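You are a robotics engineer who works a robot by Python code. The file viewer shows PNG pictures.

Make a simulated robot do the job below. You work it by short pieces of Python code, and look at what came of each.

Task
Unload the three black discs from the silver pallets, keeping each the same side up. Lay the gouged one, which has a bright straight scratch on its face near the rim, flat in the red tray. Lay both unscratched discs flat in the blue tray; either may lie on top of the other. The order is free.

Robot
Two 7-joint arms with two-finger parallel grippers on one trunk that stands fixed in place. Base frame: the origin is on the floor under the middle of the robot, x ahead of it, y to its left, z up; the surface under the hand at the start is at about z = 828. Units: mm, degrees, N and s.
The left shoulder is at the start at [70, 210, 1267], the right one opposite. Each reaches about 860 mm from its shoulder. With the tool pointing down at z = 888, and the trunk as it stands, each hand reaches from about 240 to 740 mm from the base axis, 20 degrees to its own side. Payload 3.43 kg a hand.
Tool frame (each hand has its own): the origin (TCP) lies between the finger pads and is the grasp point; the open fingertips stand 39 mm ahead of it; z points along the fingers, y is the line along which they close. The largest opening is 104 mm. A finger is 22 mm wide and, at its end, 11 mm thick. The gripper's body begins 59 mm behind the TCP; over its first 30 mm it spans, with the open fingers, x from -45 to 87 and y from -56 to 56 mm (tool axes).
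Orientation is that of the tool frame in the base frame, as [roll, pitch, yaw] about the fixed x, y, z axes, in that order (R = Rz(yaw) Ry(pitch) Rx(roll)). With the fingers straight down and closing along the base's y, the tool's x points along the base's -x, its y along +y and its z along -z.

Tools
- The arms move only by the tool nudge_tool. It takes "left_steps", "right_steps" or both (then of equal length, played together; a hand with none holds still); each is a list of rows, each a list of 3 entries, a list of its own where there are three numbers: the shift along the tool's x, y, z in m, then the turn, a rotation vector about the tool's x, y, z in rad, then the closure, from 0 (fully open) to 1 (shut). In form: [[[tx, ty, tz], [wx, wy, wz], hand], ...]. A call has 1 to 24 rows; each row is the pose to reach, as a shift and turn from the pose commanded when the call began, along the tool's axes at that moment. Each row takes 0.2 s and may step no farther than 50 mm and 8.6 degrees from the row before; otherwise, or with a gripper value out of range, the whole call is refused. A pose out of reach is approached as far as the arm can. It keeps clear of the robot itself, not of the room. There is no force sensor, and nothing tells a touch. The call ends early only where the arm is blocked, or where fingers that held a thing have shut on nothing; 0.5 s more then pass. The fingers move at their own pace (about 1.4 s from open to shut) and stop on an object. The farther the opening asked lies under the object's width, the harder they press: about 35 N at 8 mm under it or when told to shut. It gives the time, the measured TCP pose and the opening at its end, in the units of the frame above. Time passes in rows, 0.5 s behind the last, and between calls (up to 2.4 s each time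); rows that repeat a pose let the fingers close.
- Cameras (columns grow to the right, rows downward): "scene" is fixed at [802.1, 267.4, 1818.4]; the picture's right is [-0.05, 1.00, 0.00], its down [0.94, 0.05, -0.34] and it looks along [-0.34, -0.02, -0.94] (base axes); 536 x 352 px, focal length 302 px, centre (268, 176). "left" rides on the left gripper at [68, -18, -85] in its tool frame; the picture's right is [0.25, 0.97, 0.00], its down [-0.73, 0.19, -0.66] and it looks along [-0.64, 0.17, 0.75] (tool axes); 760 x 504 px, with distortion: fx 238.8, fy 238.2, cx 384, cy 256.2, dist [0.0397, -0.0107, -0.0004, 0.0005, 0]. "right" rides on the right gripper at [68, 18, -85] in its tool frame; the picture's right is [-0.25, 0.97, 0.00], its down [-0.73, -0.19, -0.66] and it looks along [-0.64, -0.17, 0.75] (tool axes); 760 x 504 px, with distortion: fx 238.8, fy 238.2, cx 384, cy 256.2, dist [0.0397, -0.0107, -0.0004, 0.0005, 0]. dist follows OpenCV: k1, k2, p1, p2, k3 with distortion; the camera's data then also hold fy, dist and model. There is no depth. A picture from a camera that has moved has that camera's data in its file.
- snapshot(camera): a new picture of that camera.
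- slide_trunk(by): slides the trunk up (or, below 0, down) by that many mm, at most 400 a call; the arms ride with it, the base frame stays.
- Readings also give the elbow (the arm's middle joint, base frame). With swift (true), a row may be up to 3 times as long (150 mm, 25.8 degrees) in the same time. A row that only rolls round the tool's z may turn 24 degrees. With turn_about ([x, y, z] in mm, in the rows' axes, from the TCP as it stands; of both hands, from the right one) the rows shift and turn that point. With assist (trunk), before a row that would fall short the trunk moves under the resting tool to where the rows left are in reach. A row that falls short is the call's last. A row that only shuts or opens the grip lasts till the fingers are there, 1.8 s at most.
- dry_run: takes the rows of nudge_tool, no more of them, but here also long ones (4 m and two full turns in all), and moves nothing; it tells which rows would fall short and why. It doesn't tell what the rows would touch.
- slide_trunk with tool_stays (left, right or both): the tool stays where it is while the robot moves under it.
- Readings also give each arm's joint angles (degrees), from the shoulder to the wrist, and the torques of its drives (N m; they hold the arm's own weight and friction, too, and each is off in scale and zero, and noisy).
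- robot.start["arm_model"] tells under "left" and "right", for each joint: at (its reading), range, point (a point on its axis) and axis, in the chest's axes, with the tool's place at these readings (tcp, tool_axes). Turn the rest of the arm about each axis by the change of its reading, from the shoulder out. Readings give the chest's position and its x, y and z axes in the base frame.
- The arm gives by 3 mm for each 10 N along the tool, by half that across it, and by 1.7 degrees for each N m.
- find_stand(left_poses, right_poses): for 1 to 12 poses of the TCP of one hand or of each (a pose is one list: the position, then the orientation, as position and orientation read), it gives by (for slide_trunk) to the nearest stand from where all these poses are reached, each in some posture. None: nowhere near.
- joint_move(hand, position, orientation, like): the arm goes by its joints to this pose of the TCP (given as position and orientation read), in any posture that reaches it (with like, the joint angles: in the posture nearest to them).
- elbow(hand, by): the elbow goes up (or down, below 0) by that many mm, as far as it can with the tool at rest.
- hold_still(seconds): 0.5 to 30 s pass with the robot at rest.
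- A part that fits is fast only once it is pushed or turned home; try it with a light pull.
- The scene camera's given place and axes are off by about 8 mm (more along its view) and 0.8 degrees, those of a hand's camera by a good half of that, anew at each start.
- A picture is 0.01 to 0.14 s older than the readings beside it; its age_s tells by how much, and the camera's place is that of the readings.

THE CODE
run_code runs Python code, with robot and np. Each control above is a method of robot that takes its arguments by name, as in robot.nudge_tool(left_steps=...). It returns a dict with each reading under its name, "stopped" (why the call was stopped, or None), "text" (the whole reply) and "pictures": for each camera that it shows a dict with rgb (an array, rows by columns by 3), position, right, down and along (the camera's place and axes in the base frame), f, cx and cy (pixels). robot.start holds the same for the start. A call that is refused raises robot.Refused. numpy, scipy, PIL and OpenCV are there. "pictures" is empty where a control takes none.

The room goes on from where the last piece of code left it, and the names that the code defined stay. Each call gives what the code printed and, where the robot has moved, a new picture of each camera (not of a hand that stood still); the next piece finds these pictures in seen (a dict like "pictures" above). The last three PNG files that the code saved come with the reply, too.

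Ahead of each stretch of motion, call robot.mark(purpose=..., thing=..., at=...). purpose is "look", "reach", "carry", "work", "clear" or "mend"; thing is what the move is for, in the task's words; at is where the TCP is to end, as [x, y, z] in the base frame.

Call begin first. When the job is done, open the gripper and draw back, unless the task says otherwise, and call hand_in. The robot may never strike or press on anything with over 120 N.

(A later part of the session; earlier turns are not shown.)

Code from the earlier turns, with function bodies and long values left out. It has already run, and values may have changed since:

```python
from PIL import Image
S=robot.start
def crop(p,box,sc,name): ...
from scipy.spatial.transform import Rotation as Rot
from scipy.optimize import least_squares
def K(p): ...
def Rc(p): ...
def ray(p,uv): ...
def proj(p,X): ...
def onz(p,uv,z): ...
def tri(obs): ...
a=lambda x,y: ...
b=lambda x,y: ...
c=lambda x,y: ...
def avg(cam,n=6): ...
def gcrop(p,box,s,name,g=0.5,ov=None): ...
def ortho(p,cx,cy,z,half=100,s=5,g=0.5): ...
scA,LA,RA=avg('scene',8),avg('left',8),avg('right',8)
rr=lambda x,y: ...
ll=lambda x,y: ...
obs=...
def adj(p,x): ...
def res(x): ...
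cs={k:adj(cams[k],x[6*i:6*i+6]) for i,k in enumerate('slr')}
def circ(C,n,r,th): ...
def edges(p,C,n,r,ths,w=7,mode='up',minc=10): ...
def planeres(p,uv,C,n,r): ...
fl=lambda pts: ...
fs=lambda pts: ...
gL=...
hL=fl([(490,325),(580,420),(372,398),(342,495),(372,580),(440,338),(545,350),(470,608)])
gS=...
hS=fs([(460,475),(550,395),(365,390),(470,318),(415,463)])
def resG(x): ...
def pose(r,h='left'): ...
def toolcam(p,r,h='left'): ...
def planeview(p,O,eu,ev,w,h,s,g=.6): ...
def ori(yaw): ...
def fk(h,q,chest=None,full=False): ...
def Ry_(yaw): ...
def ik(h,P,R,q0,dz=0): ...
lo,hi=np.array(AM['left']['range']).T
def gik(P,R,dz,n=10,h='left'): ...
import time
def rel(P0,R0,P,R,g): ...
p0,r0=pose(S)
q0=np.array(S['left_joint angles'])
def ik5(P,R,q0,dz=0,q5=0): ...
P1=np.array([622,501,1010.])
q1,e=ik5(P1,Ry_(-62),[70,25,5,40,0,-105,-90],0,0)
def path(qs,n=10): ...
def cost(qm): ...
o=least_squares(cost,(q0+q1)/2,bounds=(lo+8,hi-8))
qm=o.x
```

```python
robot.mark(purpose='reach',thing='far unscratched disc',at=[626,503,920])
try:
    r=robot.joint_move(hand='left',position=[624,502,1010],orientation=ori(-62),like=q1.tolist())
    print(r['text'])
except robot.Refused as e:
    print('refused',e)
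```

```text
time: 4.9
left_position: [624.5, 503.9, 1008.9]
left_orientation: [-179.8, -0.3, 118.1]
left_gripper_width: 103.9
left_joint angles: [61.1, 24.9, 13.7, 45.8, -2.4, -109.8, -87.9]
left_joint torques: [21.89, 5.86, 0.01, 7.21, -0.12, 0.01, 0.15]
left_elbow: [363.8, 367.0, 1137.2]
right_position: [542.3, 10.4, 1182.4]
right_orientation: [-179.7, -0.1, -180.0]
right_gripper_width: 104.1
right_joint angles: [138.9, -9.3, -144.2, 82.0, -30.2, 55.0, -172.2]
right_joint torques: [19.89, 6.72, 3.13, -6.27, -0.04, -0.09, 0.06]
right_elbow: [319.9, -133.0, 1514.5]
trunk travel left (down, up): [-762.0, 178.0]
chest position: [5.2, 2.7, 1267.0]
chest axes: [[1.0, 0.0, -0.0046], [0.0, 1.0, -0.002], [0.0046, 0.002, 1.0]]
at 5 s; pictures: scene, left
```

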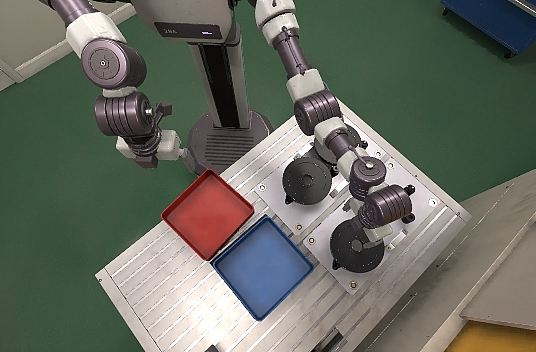

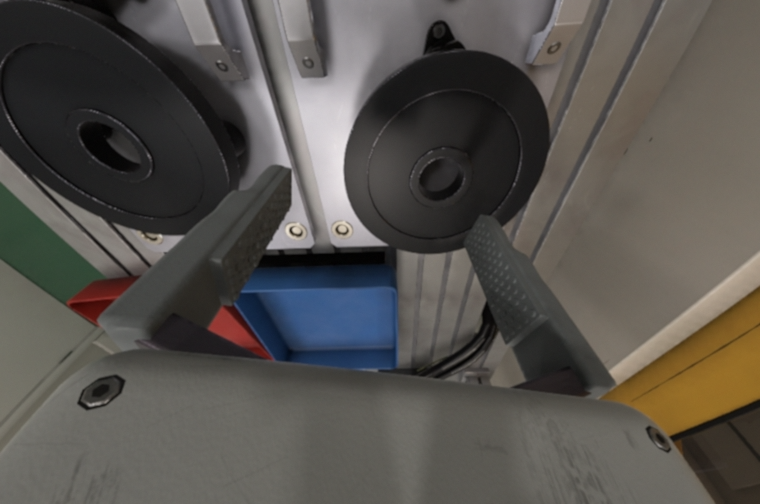

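```python
r1=r;L1=avg('left',8);sc1=avg('scene',4)
print({k:v for k,v in toolcam(L1,r1).items() if k!='rgb'})
gcrop(L1,(330,10,570,270),5,'a.png',g=.45)
gcrop(L1,(0,0,330,260),4.2,'b.png',g=.45)
gcrop(L1,(200,200,420,380),6,'c.png',g=.6)
```

```text
{'position': array([ 65.92874585, -16.35050803, -85.79942516]), 'right': array([ 2.51828304e-01,  9.67802504e-01, -2.59656121e-04]), 'down': array([-0.73013955,  0.18984002, -0.65639864]), 'along': array([-0.63518713,  0.16551954,  0.75441136]), 'f': 238.8, 'cx': 384.0, 'cy': 256.2, 'fy': 238.2, 'dist': array([ 0.0397, -0.0107, -0.0004,  0.0005,  0.    ]), 'model': 'radial', 'age_s': 0.02}
at 5 s; pictures: a.png, b.png, c.png
```

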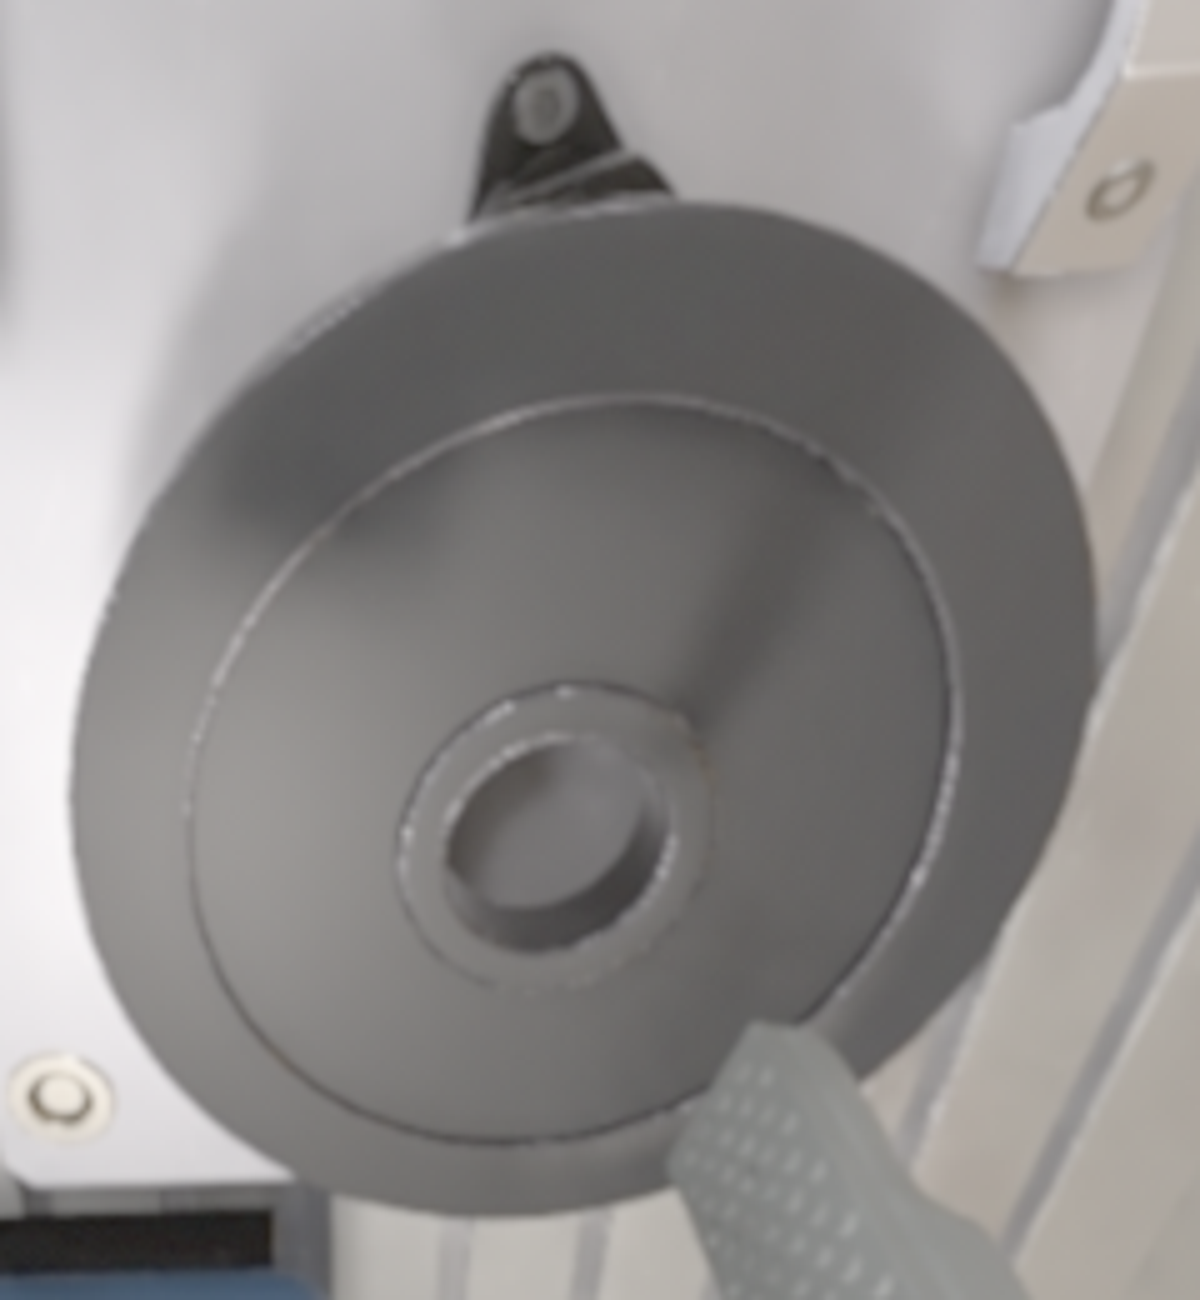

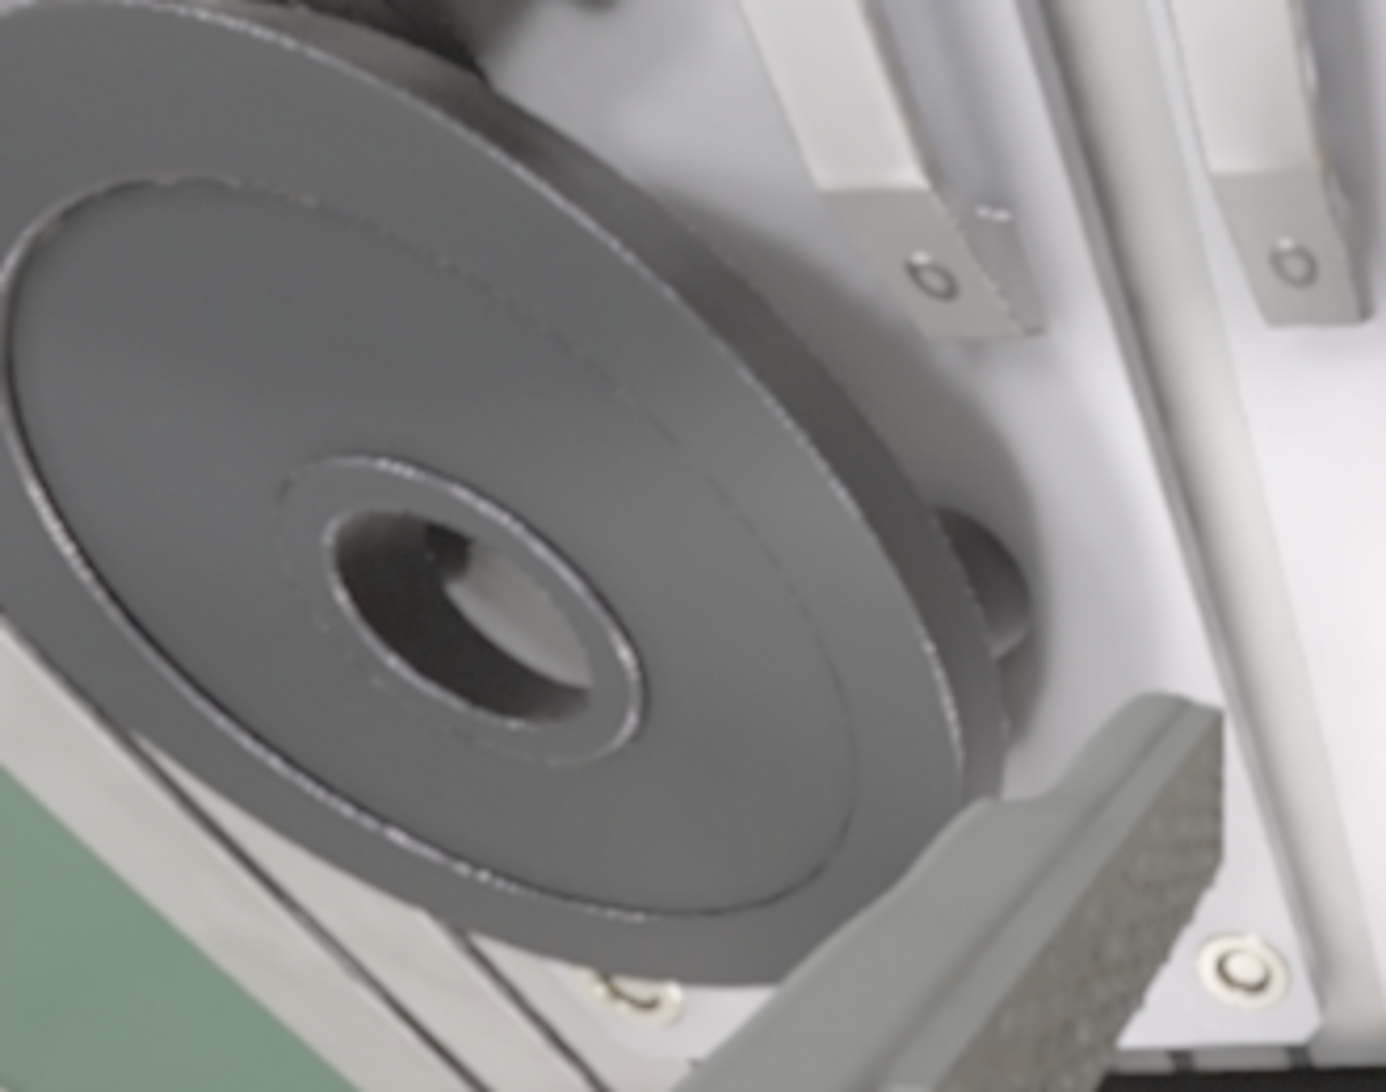

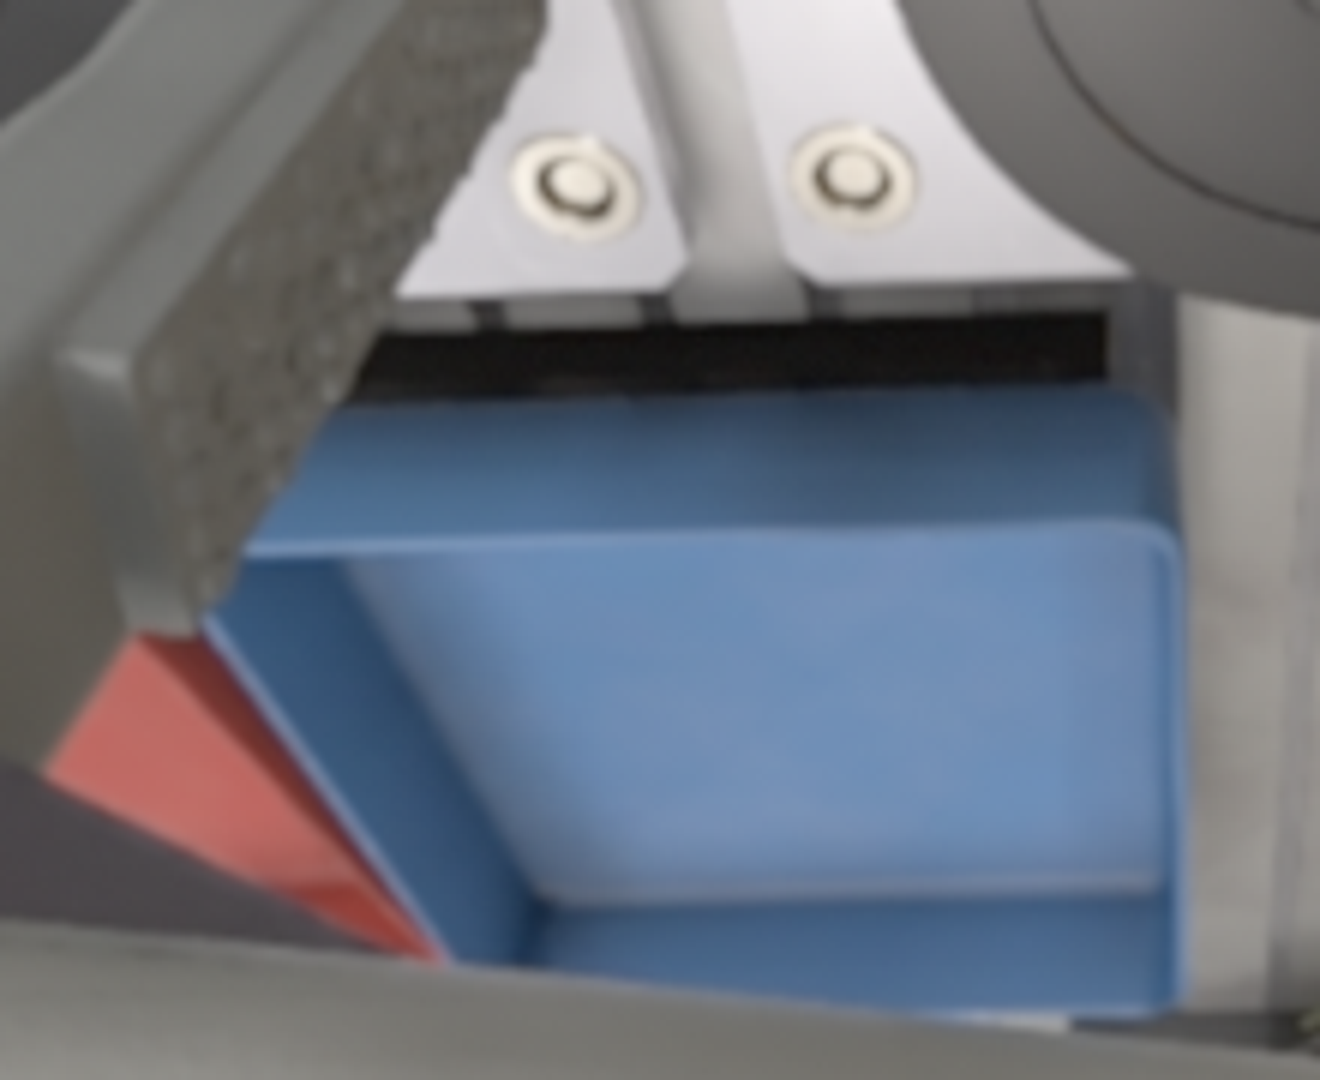

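```python
def cv_(x0,y0,s): return lambda pts:np.array([(x0+x/s-.5,y0+y/s-.5) for x,y in pts])
A1=cv_(330,10,5);B1=cv_(0,0,4.2);C1=cv_(200,200,6);B0=cv_(270,110,5.5)
views={'s':scA,'r':RA,'l':LA,'l1':L1}
pobs=list(obs)+[('l1','A3',C1([(576,187)])[0],.3),('l1','B3',C1([(854,178)])[0],.3),('l1','A4',B1([(632,992)])[0],.7),
 ('l1','b2',C1([(1165,535)])[0],.8),('l1','b3',C1([(1180,1005)])[0],.8),
 ('l1','h1',B1([(819,190)])[0],.5),('l1','h2',B1([(927,189)])[0],.5),('l1','h3',B1([(1212,175)])[0],.5),('l1','h4',B1([(1312,169)])[0],.5),
 ('l','h1',B0([(717,522)])[0],.5),('l','h2',B0([(740,573)])[0],.5),('l','h3',B0([(806,675)])[0],.5),('l','h4',B0([(832,716)])[0],.5),
 ('s','g1',a(594,220),.5),('l','g1',b(863,410),.5),('s','g2',a(553,304),.5),('l','g2',b(692,575),.5)]
cobs=[('l','G','g',gL,1),('s','G','g',gS,2),('l','G','h',hL,1),('s','G','h',hS,2),
('l1','D3','g',A1([(640,398),(500,424),(380,483),(300,555),(235,645),(198,745),(188,830),(212,970),(280,1070),(380,1125),(500,1143),(620,1128),(840,992),(917,877),(953,760),(945,620),(880,505),(770,422)]),.5),
('l1','D3','h',A1([(566,688),(497,708),(440,760),(404,835),(415,920),(470,978),(560,990),(650,945),(708,850),(706,770),(660,708)]),.7),
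('l1','D3','b',A1([(555,740),(500,760),(455,815),(446,865),(475,930),(540,953),(610,930),(668,855),(665,790),(620,748)]),.5),
('l1','D3','bb',A1([(470,895),(520,910),(575,897),(620,862),(643,815)]),.5),
('l1','D3','o',A1([(700,202),(850,240),(980,330),(1060,460),(1097,620),(1075,780),(1000,935),(880,1070),(600,1207),(480,1217),(350,1195),(220,1125),(120,1000),(72,820),(110,600),(200,440),(330,318),(460,237),(580,207)]),.5),
('l1','D2','g',B1([(170,180),(50,230),(5,350),(35,495),(75,555),(170,680),(320,795),(480,875),(635,915),(770,900),(845,830),(845,720),(680,440),(450,262),(300,197)]),.7),
('l1','D2','h',B1([(385,463),(505,520),(625,655),(630,725),(560,765),(380,682),(283,495)]),1),
('l1','D2','b',B1([(330,545),(345,595),(390,660),(450,705),(515,725),(580,712),(590,660),(540,580),(460,523),(385,508)]),.7),
('l1','D2','bb',B1([(445,590),(480,635),(530,672),(580,688)]),.7),
('l1','D2','o',B1([(100,5),(280,40),(430,112),(550,195),(680,310),(800,430),(880,550),(930,650),(957,745),(750,985),(580,968),(430,912),(200,780),(50,660)]),.7),
('l1','D2','ob',B1([(500,95),(650,195),(790,325),(900,470),(980,620),(1005,730)]),.7),
('l','D2','g',B0([(350,183),(470,208),(260,200),(170,280),(142,380),(180,510),(300,612),(420,635),(520,617),(585,565),(625,440),(590,305)]),1),
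('l','D2','o',B0([(330,90),(510,130),(697,430),(660,570),(560,655),(430,688),(280,660),(160,580)]),1),
('l','D2','b',B0([(378,370),(316,430),(390,500),(460,440)]),1.5),
('l','D3','o',B0([(590,907),(690,868),(850,890),(938,1000),(880,1100),(730,1143),(590,1112),(516,1020)]),1.5),
('l','D3','b',B0([(682,1015),(725,985),(770,1018),(728,1049)]),2)]
for k,C in(('D2',(469.4,373.7,897)),('D3',(667.7,525,897))):
    e=edges(cs['s'],C,[0,0,1],80,np.arange(0,360,8),w=7,minc=22)
    cobs.append(('s',k,'sil',e,2))
def mount(p,x):
    R=Rc(p);return adj(p,np.r_[R@x[:3],R@x[3:]])
def solve(views,pobs,cobs,init=None,extra=None):
    pn=sorted({o[1] for o in pobs});par={}
    par['s']=np.zeros(6);par['r']=np.zeros(6);par['m']=np.zeros(6)
    for v in views:
        if v[0]=='l':par['v'+v]=np.zeros(6)
    for n in pn:par[n]=tri([(views[o[0]],o[2]) for o in pobs if o[1]==n])[0]
    par.update(G=np.array([329,477,898.]),D2=np.array([469.4,373.7,897]),D3=np.array([667.7,525,897]),rad=np.array([80,61,25.5,17.5,20.]),nG=np.zeros(2))
    if init:
        for k in init: par[k]=np.array(init[k],float)
    keys=list(par);sz=np.cumsum([0]+[len(par[k]) for k in keys])
    un=lambda x:{k:x[sz[i]:sz[i+1]] for i,k in enumerate(keys)}
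    def camsof(d): return {v:(adj(mount(p,d['m']),d['v'+v]) if v[0]=='l' else adj(p,d[v[0]])) for v,p in views.items()}
    def f(x):
        d=un(x);cs=camsof(d);r=[]
        for v,k,uv,s in pobs:r+=list((proj(cs[v],d[k])[0]-uv)/s)
        Ro,Rg,Rh,Rb,T=d['rad']
        for v,k,t,uv,s in cobs:
            n=np.r_[d['nG'],1] if k=='G' else np.array([0,0,1.])
            if t=='sil': r+=list(np.minimum(planeres(cs[v],uv,d[k],n,Ro),planeres(cs[v],uv,d[k]-n*T,n,Ro))/s)
            else: r+=list(planeres(cs[v],uv,d[k]-n*(T if len(t)==2 else 0),n,{'o':Ro,'g':Rg,'h':Rh,'b':Rb}[t[0]])/s)
        for grp in('AB','r','b','h'):
            z=np.array([d[n][2] for n in pn if n[0] in grp]);r+=list((z-z.mean())/.3)
        r+=list(d['s']/np.r_[5,5,8,[.009]*3])+list(d['r']/np.r_[[2.8]*3,[.005]*3])+list(d['m']/np.r_[2.5,2.5,4,[.005]*3])
        for v in views:
            if v[0]=='l':r+=list(d['v'+v]/np.r_[[.7]*3,[.002]*3])
        if extra: r+=list(extra(d,cs))
        return np.array(r)
    o=least_squares(f,np.concatenate([par[k] for k in keys]),x_scale='jac',loss='soft_l1',f_scale=2,max_nfev=25)
    d=un(o.x);sd=un(np.sqrt(np.diag(np.linalg.pinv(o.jac.T@o.jac))))
    print('cost',o.cost,len(o.fun))
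    for k in keys:
        m=np.array([1,1,1,57.3,57.3,57.3]) if len(d[k])==6 else (57.3 if k=='nG' else 1)
        print(k,(d[k]*m).round(2),(sd[k]*m).round(1))
    return d,camsof(d)
np.set_printoptions(suppress=True,linewidth=150)
t0=time.time();D,CS=solve(views,pobs,cobs);print(time.time()-t0)
```

```text
cost 84.93803869556574 426
s [-0.75  1.19 -2.54 -0.18  0.26 -0.02] [3.6 3.4 4.5 0.2 0.2 0.2]
r [-0.15  0.61  3.71  0.32 -0.21  0.03] [1.9 1.9 2.7 0.2 0.2 0.2]
m [-1.46 -2.51  2.69 -0.35  0.    0.21] [1.7 2.2 2.3 0.1 0.2 0.2]
vl [ 0.04 -0.16 -0.52  0.09 -0.03  0.05] [0.7 0.7 0.7 0.1 0.1 0.1]
vl1 [-0.02  0.09  0.32 -0.04  0.04 -0.07] [0.7 0.7 0.6 0.1 0.1 0.1]
A1 [342.73 626.95 848.96] [2.1 2.5 3.4]
A3 [613.25 354.51 848.93] [1.3 1.4 3.4]
A4 [486.33 228.76 849.01] [1.2 1.2 3.4]
B1 [382.57 666.71 848.95] [2.1 2.7 3.4]
B2 [509.58 793.45 848.98] [2.2 3.5 3.4]
B3 [653.38 394.71 848.92] [1.4 1.5 3.4]
B4 [780.07 521.75 848.97] [2.  2.2 3.4]
b1 [596.26 255.12 894.56] [1.5 1.6 3.3]
b2 [737.67 394.71 894.49] [1.9 1.7 3.3]
b3 [888.67 245.6  894.55] [2.7 2.1 3.3]
b4 [745.13 101.19 894.54] [2.3 1.9 3.3]
g1 [334.61 543.53 904.54] [2.  2.6 4.4]
g2 [396.31 514.69 902.82] [1.8 2.2 4.1]
h1 [485.78 466.62 874.57] [1.4 1.7 3.3]
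h2 [498.39 478.47 874.72] [1.4 1.8 3.3]
h3 [530.46 510.73 874.58] [1.4 1.9 3.3]
h4 [541.83 522.34 874.76] [1.4 1.9 3.3]
r1 [601.46 -87.4  872.31] [1.9 2.7 3.8]
r2 [731.09  73.54 872.26] [2.5 2.1 3.8]
r3 [565.98 205.68 872.27] [1.5 1.7 3.8]
r4 [440.11  43.   872.34] [1.7 2.3 3.8]
G [330.98 475.59 902.12] [1.9 1.8 3.4]
D2 [469.1  372.85 901.62] [1.3 1.3 3.2]
D3 [667.76 524.11 902.07] [1.5 2.  3.2]
rad [78.94 60.32 25.23 18.37 17.34] [0.5 0.4 0.2 0.2 0.4]
nG [0.44 0.4 ] [1.1 1.3]
7.545663118362427
at 5 s; pictures: none, as the robot has not moved
```

```python
from scipy.interpolate import BSpline
cmd={'P':np.array([624.3,503,1009.5]),'R':Ry_(-62),'g':0.}
gw=lambda w:float(np.clip(1-w/104,0,1))
def ease(n): 
    t=np.arange(1,n+1)/n;return (1-np.cos(np.pi*t))/2
def plan(P,R=None,g=None,n=6,via=(),gs=(0,.6),rs=(0,1)):
    R=cmd['R'] if R is None else R;g=cmd['g'] if g is None else g
    C=np.array([cmd['P'],*via,P],float);k=min(2,len(C)-1)
    kn=np.r_[[0]*k,np.linspace(0,1,len(C)-k+1),[1]*k]
    X=BSpline(kn,C,k)(np.linspace(0,1,400));L=np.r_[0,np.cumsum(np.linalg.norm(np.diff(X,axis=0),axis=1)+1e-9)]
    w=Rot.from_matrix(cmd['R'].T@R).as_rotvec();out=[]
    for i,s in enumerate(ease(n)):
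        p=np.array([np.interp(s*L[-1],L,X[:,j]) for j in range(3)]);t=(i+1)/n
        u=(1-np.cos(np.pi*np.clip((t-rs[0])/(rs[1]-rs[0]),0,1)))/2
        out.append((p,cmd['R']@Rot.from_rotvec(w*u).as_matrix(),cmd['g']+(g-cmd['g'])*np.clip((t-gs[0])/(gs[1]-gs[0]),0,1)))
    return out
def rowsof(pl): return [rel(cmd['P'],cmd['R'],*x) for x in pl]
def brief(r):
    print(r['stopped'],{k:r[k] for k in('time','left_position','left_orientation','left_gripper_width','left_joint angles','left_joint torques','left_elbow','chest position')})
def go(pl):
    rows=rowsof(pl);t=robot.dry_run(left_steps=rows)['text']
    if 'every row is in reach' not in t: raise RuntimeError(t)
    r=robot.nudge_tool(left_steps=rows)
    cmd['P'],cmd['R'],cmd['g']=pl[-1];print('cmd',cmd['P'].round(1));brief(r)
    if r['stopped']: print(r['text']);raise RuntimeError('stopped')
    return r
def tcp_for(C,yaw,z,off=46.7):
    p=np.array([C[0],C[1],z],float)-off*Ry_(yaw)[:,1];return p
r2=go(plan(tcp_for(D['D3'],-62,952),g=gw(81),n=5,gs=(0,.2)))
L2=avg('left',6)
gcrop(L2,(200,0,640,300),3,'a.png',g=.5)
```

```text
cmd [626.5 502.2 952. ]
None {'time': 6.9, 'left_position': [625.5, 502.0, 951.3], 'left_orientation': [-180.0, 0.1, 117.9], 'left_gripper_width': 80.7, 'left_joint angles': [57.5, 24.0, 15.3, 42.1, -2.8, -102.4, -87.4], 'left_joint torques': [21.79, 6.1, 0.13, 7.07, -0.01, -0.03, 0.13], 'left_elbow': [355.7, 360.2, 1121.0], 'chest position': [5.1, 2.7, 1267.0]}
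at 7 s; pictures: scene, left, a.png
```

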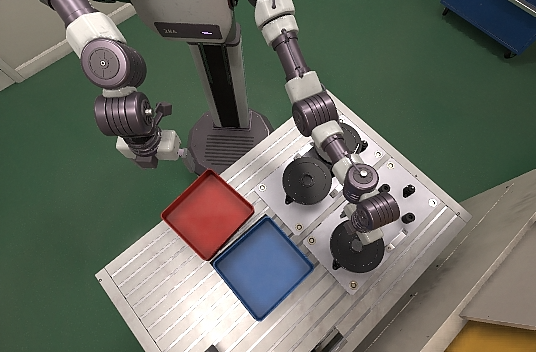

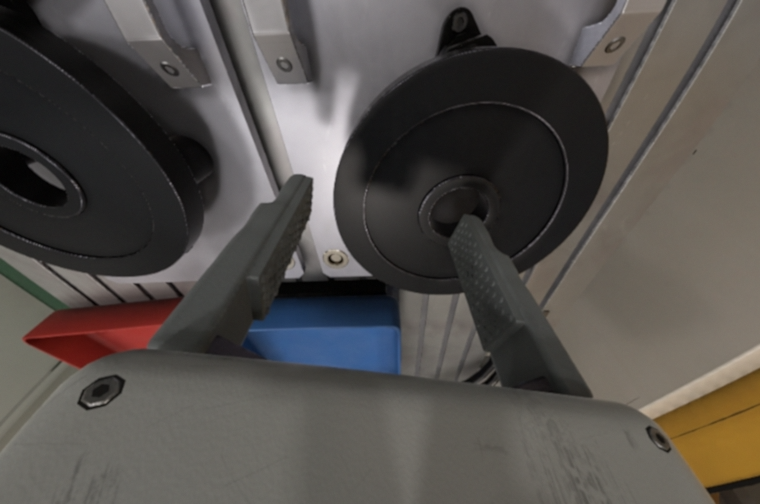

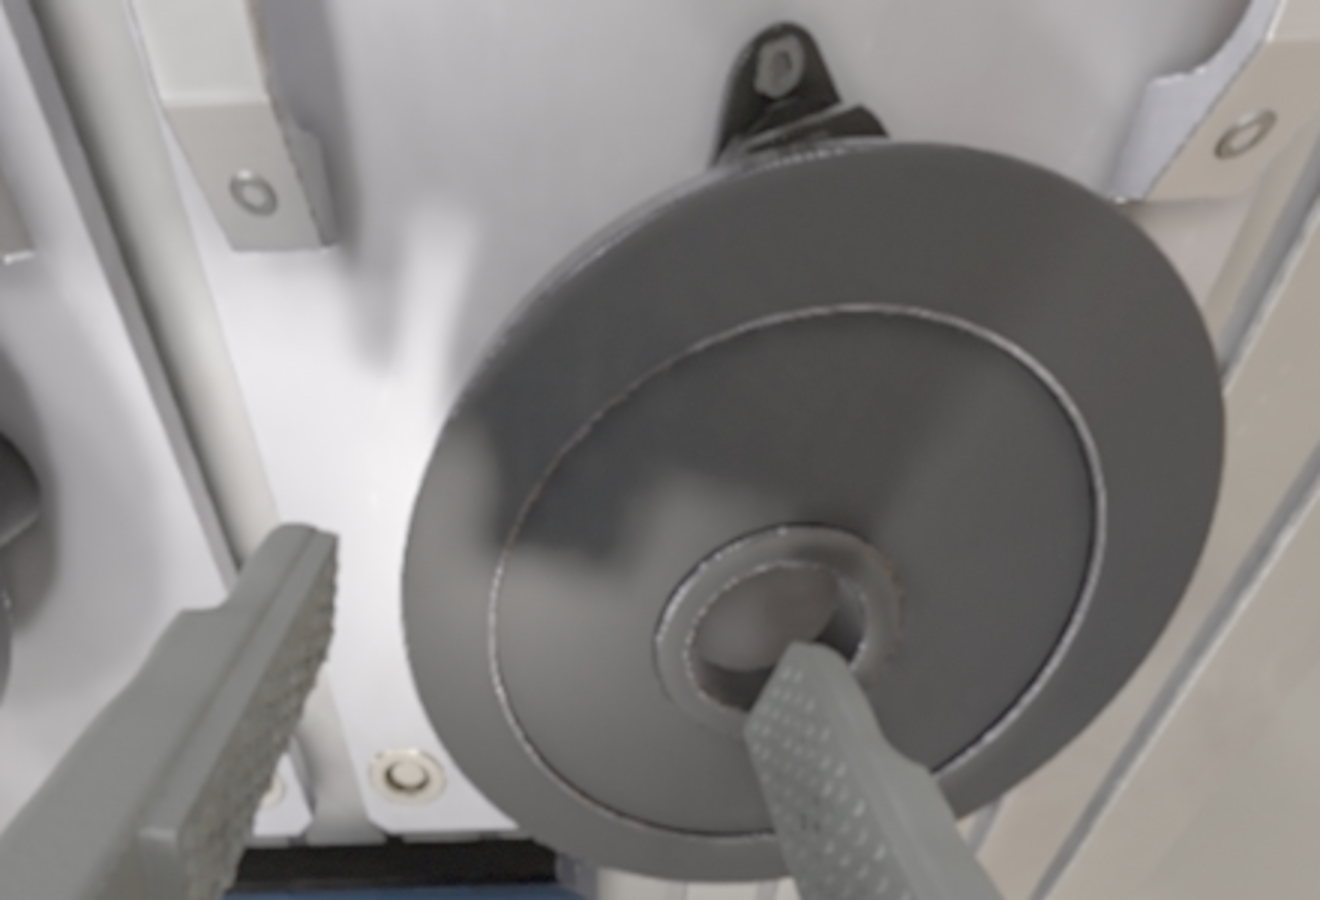

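```python
A2=cv_(200,0,3)
views['l2']=L2
cobs+=[('l2','D3','g',A2([(865,307),(750,327),(640,382),(560,455),(510,545),(492,640),(520,740),(600,810),(720,835),(990,733),(1060,645),(1101,520),(1075,410),(1000,340)]),.4),
('l2','D3','o',A2([(920,141),(1050,168),(1160,250),(1225,420),(1195,580),(1110,700),(1000,793),(720,881),(600,865),(480,785),(402,590),(450,417),(560,280),(700,188),(810,155)]),.4),
('l2','D3','b',A2([(790,565),(725,592),(690,655),(708,698),(862,645),(858,592)]),.4),
('l2','D3','h',A2([(790,527),(705,567),(659,640),(690,715),(900,620),(880,555)]),.6),
('l2','D3','bb',A2([(705,662),(745,671),(820,635),(838,600)]),.5)]
pobs+=[('l2','B3',A2([(407,776)])[0],.3),('l2','h3',A2([(163,103)])[0],.5),('l2','h4',A2([(268,100)])[0],.5)]
D,CS=solve(views,pobs,cobs,init={k:v for k,v in D.items()})
T2=toolcam(CS['l2'],r2);p2,R2=pose(r2)
print('disc in tool',R2.T@(D['D3']-p2),T2['position'])
def ony(T,uv,y):
    d=ray(T,uv);return T['position']+d*(y-T['position'][1])/d[1]
for uv,y in(((792,643),40.35),((744,730),40.35),((337,537),-40.35)): print(ony(T2,A2([uv])[0],y))
T1=toolcam(CS['l1'],r1)
for uv,y in(((752,1022),51.95),((667,1160),51.95)): print(ony(T1,A1([uv])[0],y))
print(ony(T1,B1([(1223,713)])[0],-51.95))
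sa=cv_(380,150,5);lb=cv_(400,90,3)
print('table',tri([(CS['s'],sa([(180,129)])[0]),(CS['l'],lb([(532,303)])[0])]),tri([(CS['s'],sa([(392,319)])[0]),(CS['l'],lb([(546,508)])[0])]))
```

```text
cost 108.65687995909198 483
s [-0.43  0.69 -1.39 -0.15  0.24 -0.02] [3.5 3.3 4.3 0.2 0.2 0.2]
r [-0.27  0.42  3.88  0.32 -0.21  0.01] [1.8 1.8 2.8 0.2 0.2 0.2]
m [-1.23 -3.15  2.32 -0.46  0.08  0.25] [1.5 2.3 2.3 0.1 0.2 0.2]
vl [ 0.04 -0.17 -0.71  0.04 -0.01  0.03] [0.7 0.7 0.7 0.1 0.1 0.1]
vl1 [ 0.22  0.21  0.06 -0.04  0.07 -0.12] [0.5 0.5 0.5 0.1 0.1 0.1]
vl2 [-0.23 -0.08  0.4   0.01 -0.11  0.06] [0.5 0.5 0.6 0.1 0.1 0.1]
A1 [342.46 627.73 848.33] [2.  2.3 3.3]
A3 [613.55 354.84 848.29] [1.1 1.2 3.2]
A4 [486.31 228.94 848.34] [1.1 1.1 3.3]
B1 [382.38 667.62 848.32] [2.  2.4 3.3]
B2 [509.69 794.8  848.36] [2.2 3.1 3.3]
B3 [653.77 395.02 848.34] [1.2 1.3 3.2]
B4 [780.75 522.31 848.34] [1.8 2.  3.3]
b1 [596.45 255.19 894.16] [1.4 1.5 3.2]
b2 [738.18 395.   894.08] [1.7 1.6 3.2]
b3 [889.5  245.54 894.15] [2.5 2.  3.2]
b4 [745.53 100.98 894.13] [2.2 1.8 3.2]
g1 [334.27 544.21 903.71] [1.9 2.4 4.4]
g2 [396.1  515.3  902.03] [1.8 2.  4. ]
h1 [485.85 467.18 873.59] [1.4 1.6 3.2]
h2 [498.49 479.05 873.74] [1.3 1.6 3.2]
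h3 [530.53 511.44 873.61] [1.4 1.7 3.2]
h4 [542.47 523.25 873.73] [1.4 1.7 3.2]
r1 [601.7  -87.95 871.23] [1.9 2.5 3.7]
r2 [731.71  73.31 871.19] [2.3 2.  3.7]
r3 [566.2  205.92 871.19] [1.4 1.6 3.7]
r4 [440.    42.79 871.26] [1.6 2.2 3.7]
G [330.63 476.08 901.32] [1.7 1.7 3.4]
D2 [469.07 373.21 900.72] [1.2 1.2 3.1]
D3 [668.17 524.7  901.52] [1.4 1.8 3.1]
rad [79.14 60.43 25.23 18.34 17.27] [0.4 0.3 0.2 0.1 0.3]
nG [0.41 0.32] [1.1 1.3]
disc in tool [ 0.17961959 48.33556629 49.77573133] [ 67.09382411 -18.84479621 -83.10477954]
[11.70590515 40.35       28.5866965 ]
[-8.56306875 40.35       28.26789799]
[  9.42411322 -40.35        32.29779285]
[11.15371946 51.95       33.50007092]
[-9.03247568 51.95       33.70659194]
[  7.11321682 -51.95        41.89971326]
table (array([409.7, 758.8, 831.1]), array([0.3, 0.3])) (array([537.6, 883.9, 832.6]), array([1.5, 1.5]))
at 7 s; pictures: none, as the robot has not moved
```

```python
gcrop(L1,(90,150,330,370),5,'a.png',g=.7)
gcrop(L2,(90,150,330,370),5,'b.png',g=.7)
gcrop(L1,(430,200,630,410),4,'c1.png',g=.7);gcrop(L2,(430,200,630,410),4,'c2.png',g=.7)
Image.fromarray(np.hstack([np.array(Image.open('c1.png')),np.array(Image.open('c2.png'))])).save('c.png')
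import os;os.remove('c1.png');os.remove('c2.png')
```

```text
at 7 s; pictures: a.png, b.png, c.png
```

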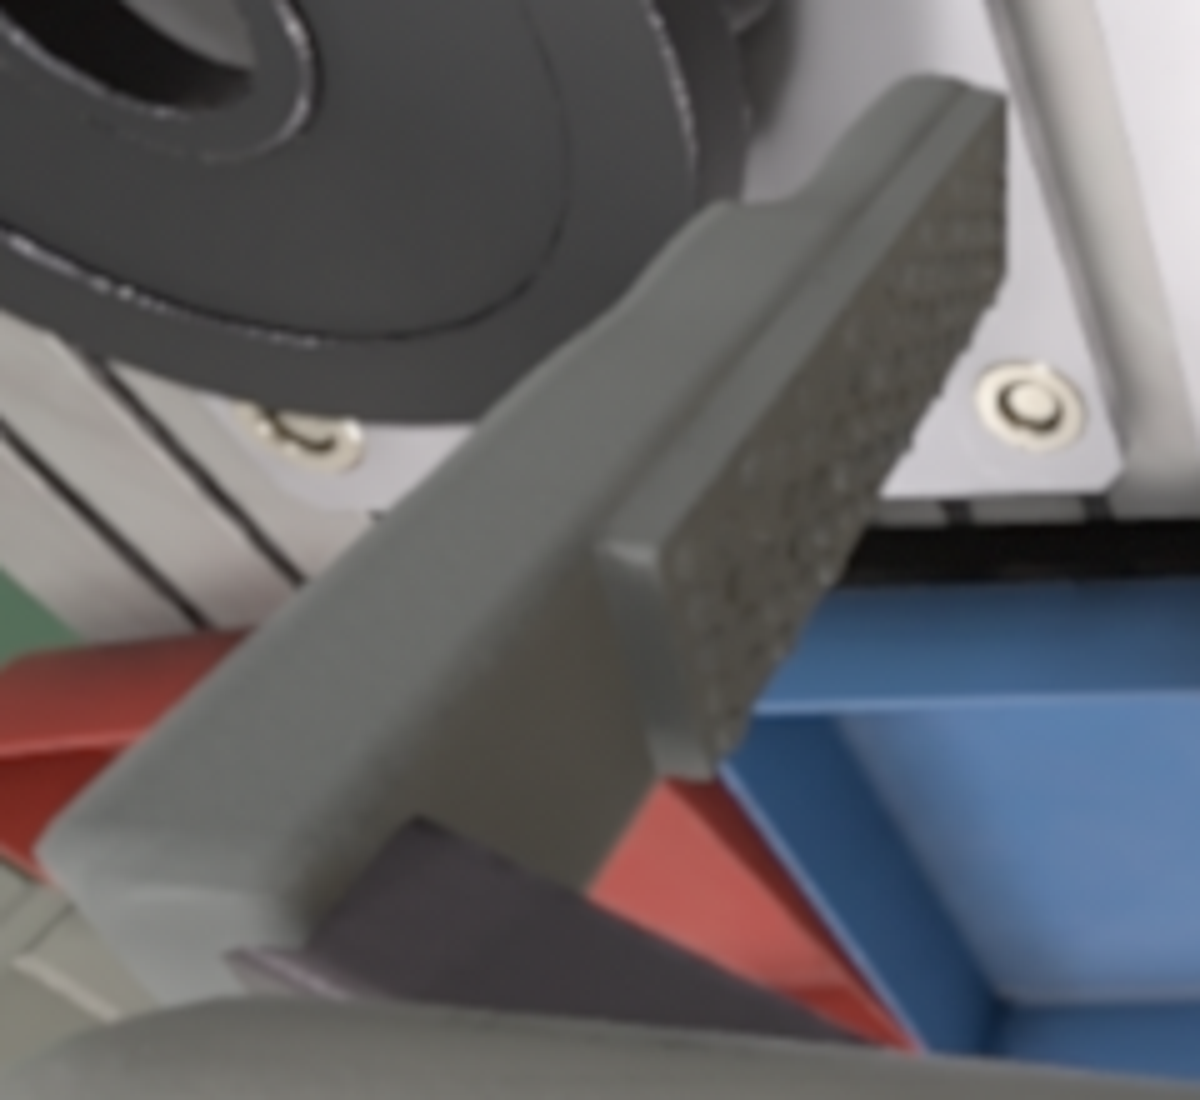

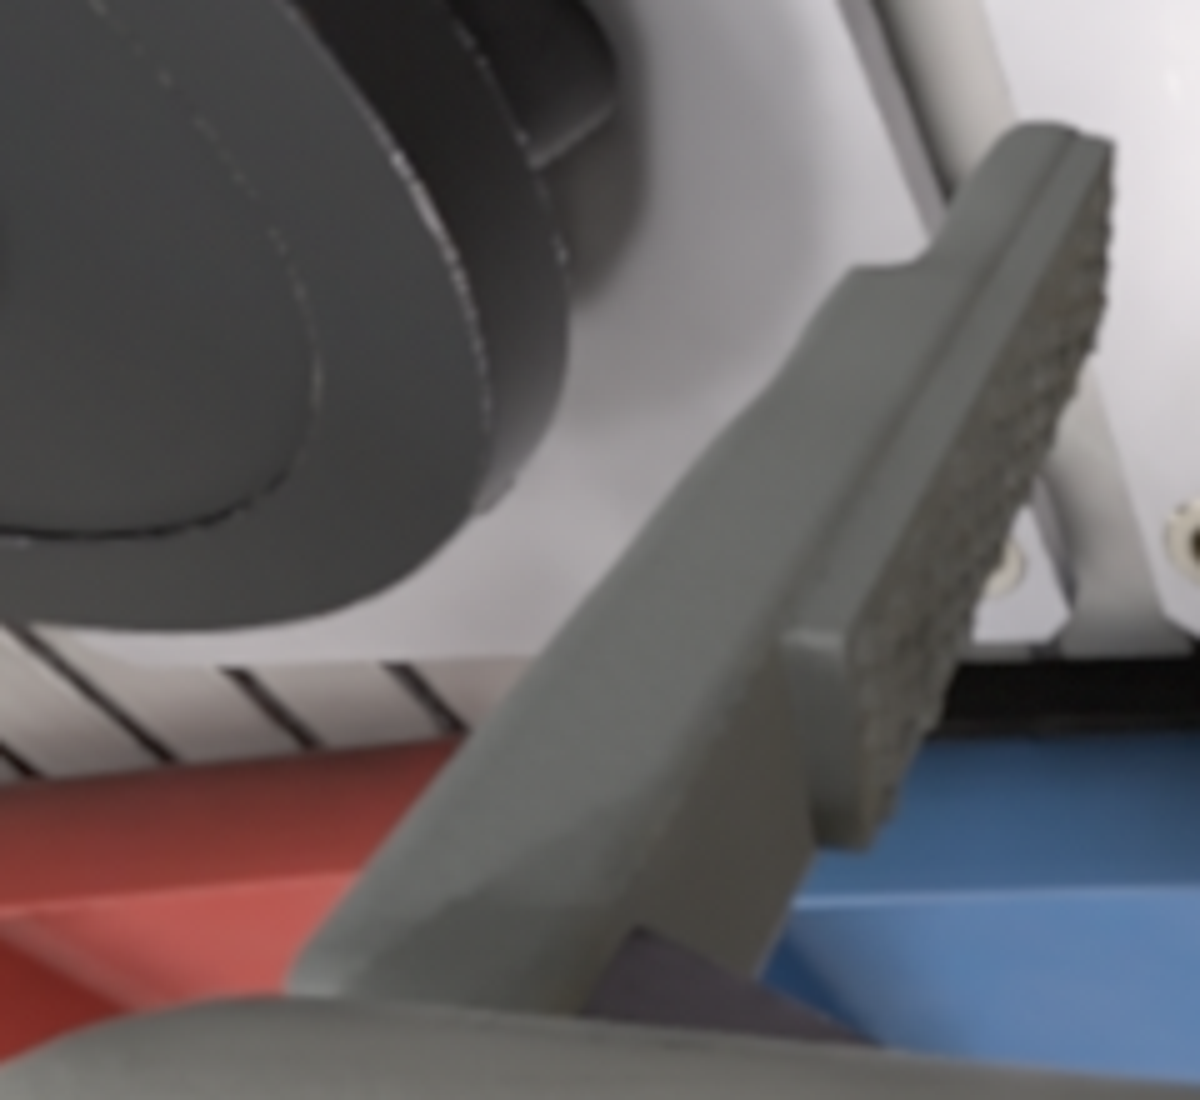

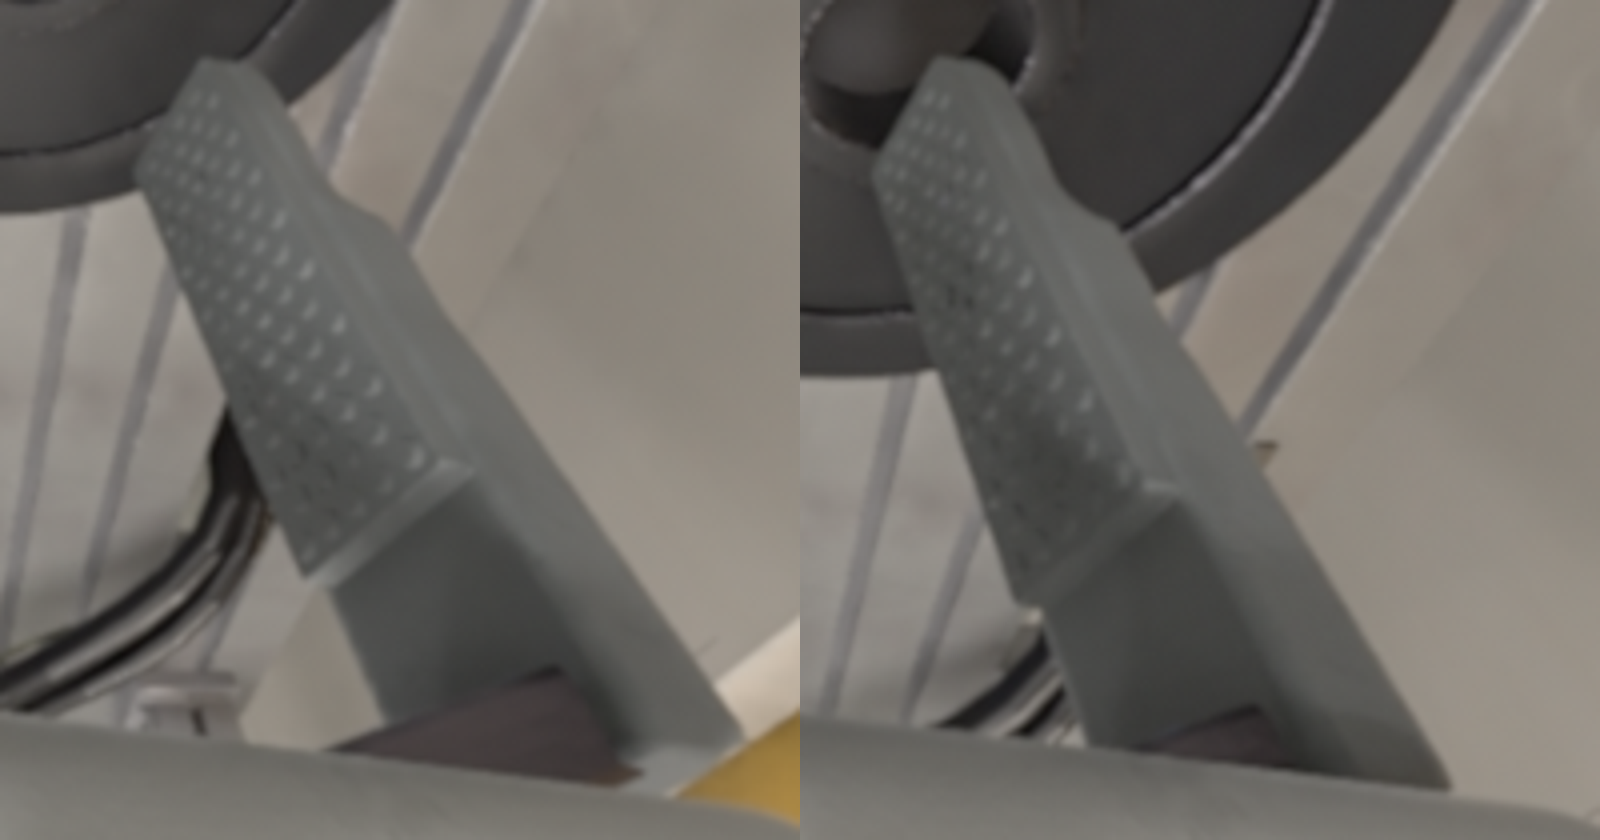

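```python
FL=cv_(90,150,5);FR=cv_(430,200,4)
fobs=[(103.9,FL([(1004,98),(1004,275),(660,552),(712,775),(420,820),(603,547)]),FR([(205,58),(134,170),(436,463),(308,578),(555,667),(470,473)])),
(80.7,FL([(1113,143),(1098,335),(843,640),(872,848),(638,928),(782,636)]),FR([(138,57),(72,172),(345,486),(217,602),(458,707),(378,490)]))]
Tn=toolcam(L2,r2);Tn['position']=np.array([68,-18,-85.])
def ffit(fobs,free=False):
    def f(x):
        T=mount(Tn,x[:6]);hw,zf,zr,y0,lx,ly,lz,by=x[6:14];r=[]
        for i,(w,ul,ur) in enumerate(fobs):
            dy,dz=(0,0) if i==0 else x[12+2*i:14+2*i]
            Pp=np.array([[hw,0,zf],[-hw,0,zf],[hw,0,zr],[-hw,0,zr],[lx,ly,lz],[hw,by,zr]])+[0,w/2+y0+dy,dz]
            r+=list(np.nan_to_num((proj(T,Pp)-ur).ravel()/.7))+list(np.nan_to_num((proj(T,Pp*[1,-1,1])-ul).ravel()/.7))+[dy/(5 if free else .1)]
        r+=list((x[:6]-D['m'])/np.r_[1.7,2.3,2.3,[.003]*3])+[(y0-.7)/1]
        return np.array(r)
    o=least_squares(f,np.r_[np.zeros(6),10.5,38,-32,0,5,5,-45,3,np.zeros(2*len(fobs)-2)],x_scale='jac')
    print(o.cost,o.x.round(3),np.sqrt(np.diag(np.linalg.inv(o.jac.T@o.jac))).round(2));return mount(Tn,o.x[:6]),o.x
TF,xf=ffit(fobs,True);TF,xf=ffit(fobs);print(TF['position'])
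def discfit(T,obs,C0,tilt=True,n0=(0,0)):
    rad=dict(zip('oghb',D['rad']))
    f=lambda x:np.concatenate([planeres(T,uv,x[:3],[x[3],x[4],1],rad[t]) for t,uv in obs]+[(x[3:5]-n0)*(0 if tilt else 1e4)])
    o=least_squares(f,np.r_[C0,n0],loss='soft_l1',f_scale=.5,x_scale='jac');print('disc',o.x[:3].round(1),'tilt',np.degrees(o.x[3:]).round(2),'res',np.abs(o.fun).mean().round(2),len(o.fun));return o.x
discfit(TF,[(t,uv) for v,k,t,uv,s in cobs if v=='l2' and len(t)==1],[0,48,50])
```

```text
20.83107721160178 [ -1.759  -2.522   2.866  -0.006   0.001   0.004  10.508  38.388 -29.892   0.905   7.948   2.911 -46.534   3.078   0.222  -4.235] [0.26 1.75 1.9  0.   0.   0.   0.19 3.05 2.46 0.87 0.39 0.28 2.38 0.14 0.21 0.14]
21.275064367903365 [ -1.772  -3.148   2.321  -0.006   0.001   0.004  10.631  39.838 -29.262   1.555   8.02    2.961 -46.091   3.118   0.04   -4.309] [0.26 1.61 1.81 0.   0.   0.   0.14 2.64 2.36 0.52 0.39 0.28 2.34 0.14 0.09 0.11]
[ 68.37195188 -19.93464656 -81.18452739]
disc [ 1.8 46.7 51.7] tilt [ 0.47 -0.62] res 0.27 43
at 7 s; pictures: none, as the robot has not moved
```

```python
Pg=cmd['P']+cmd['R']@np.array([1.2,0.3,32])
robot.mark(purpose='reach',thing='far unscratched disc',at=Pg.tolist())
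pl=plan(Pg,n=4);pl+=[pl[-1],(Pg,cmd['R'],gw(50))]
r3=go(pl)
L3=avg('left',4)
gcrop(L3,(200,0,680,340),2.8,'a.png',g=.5)
```

```text
cmd [626.2 503.4 920. ]
None {'time': 9.0, 'left_position': [626.9, 502.0, 920.3], 'left_orientation': [-179.8, 0.0, 118.3], 'left_gripper_width': 65.8, 'left_joint angles': [57.4, 24.2, 15.1, 36.1, -3.0, -96.6, -87.1], 'left_joint torques': [23.11, 6.36, 0.05, 7.73, -0.17, 0.45, -0.02], 'left_elbow': [357.5, 362.9, 1119.8], 'chest position': [4.8, 2.6, 1267.0]}
at 9 s; pictures: scene, left, a.png
```

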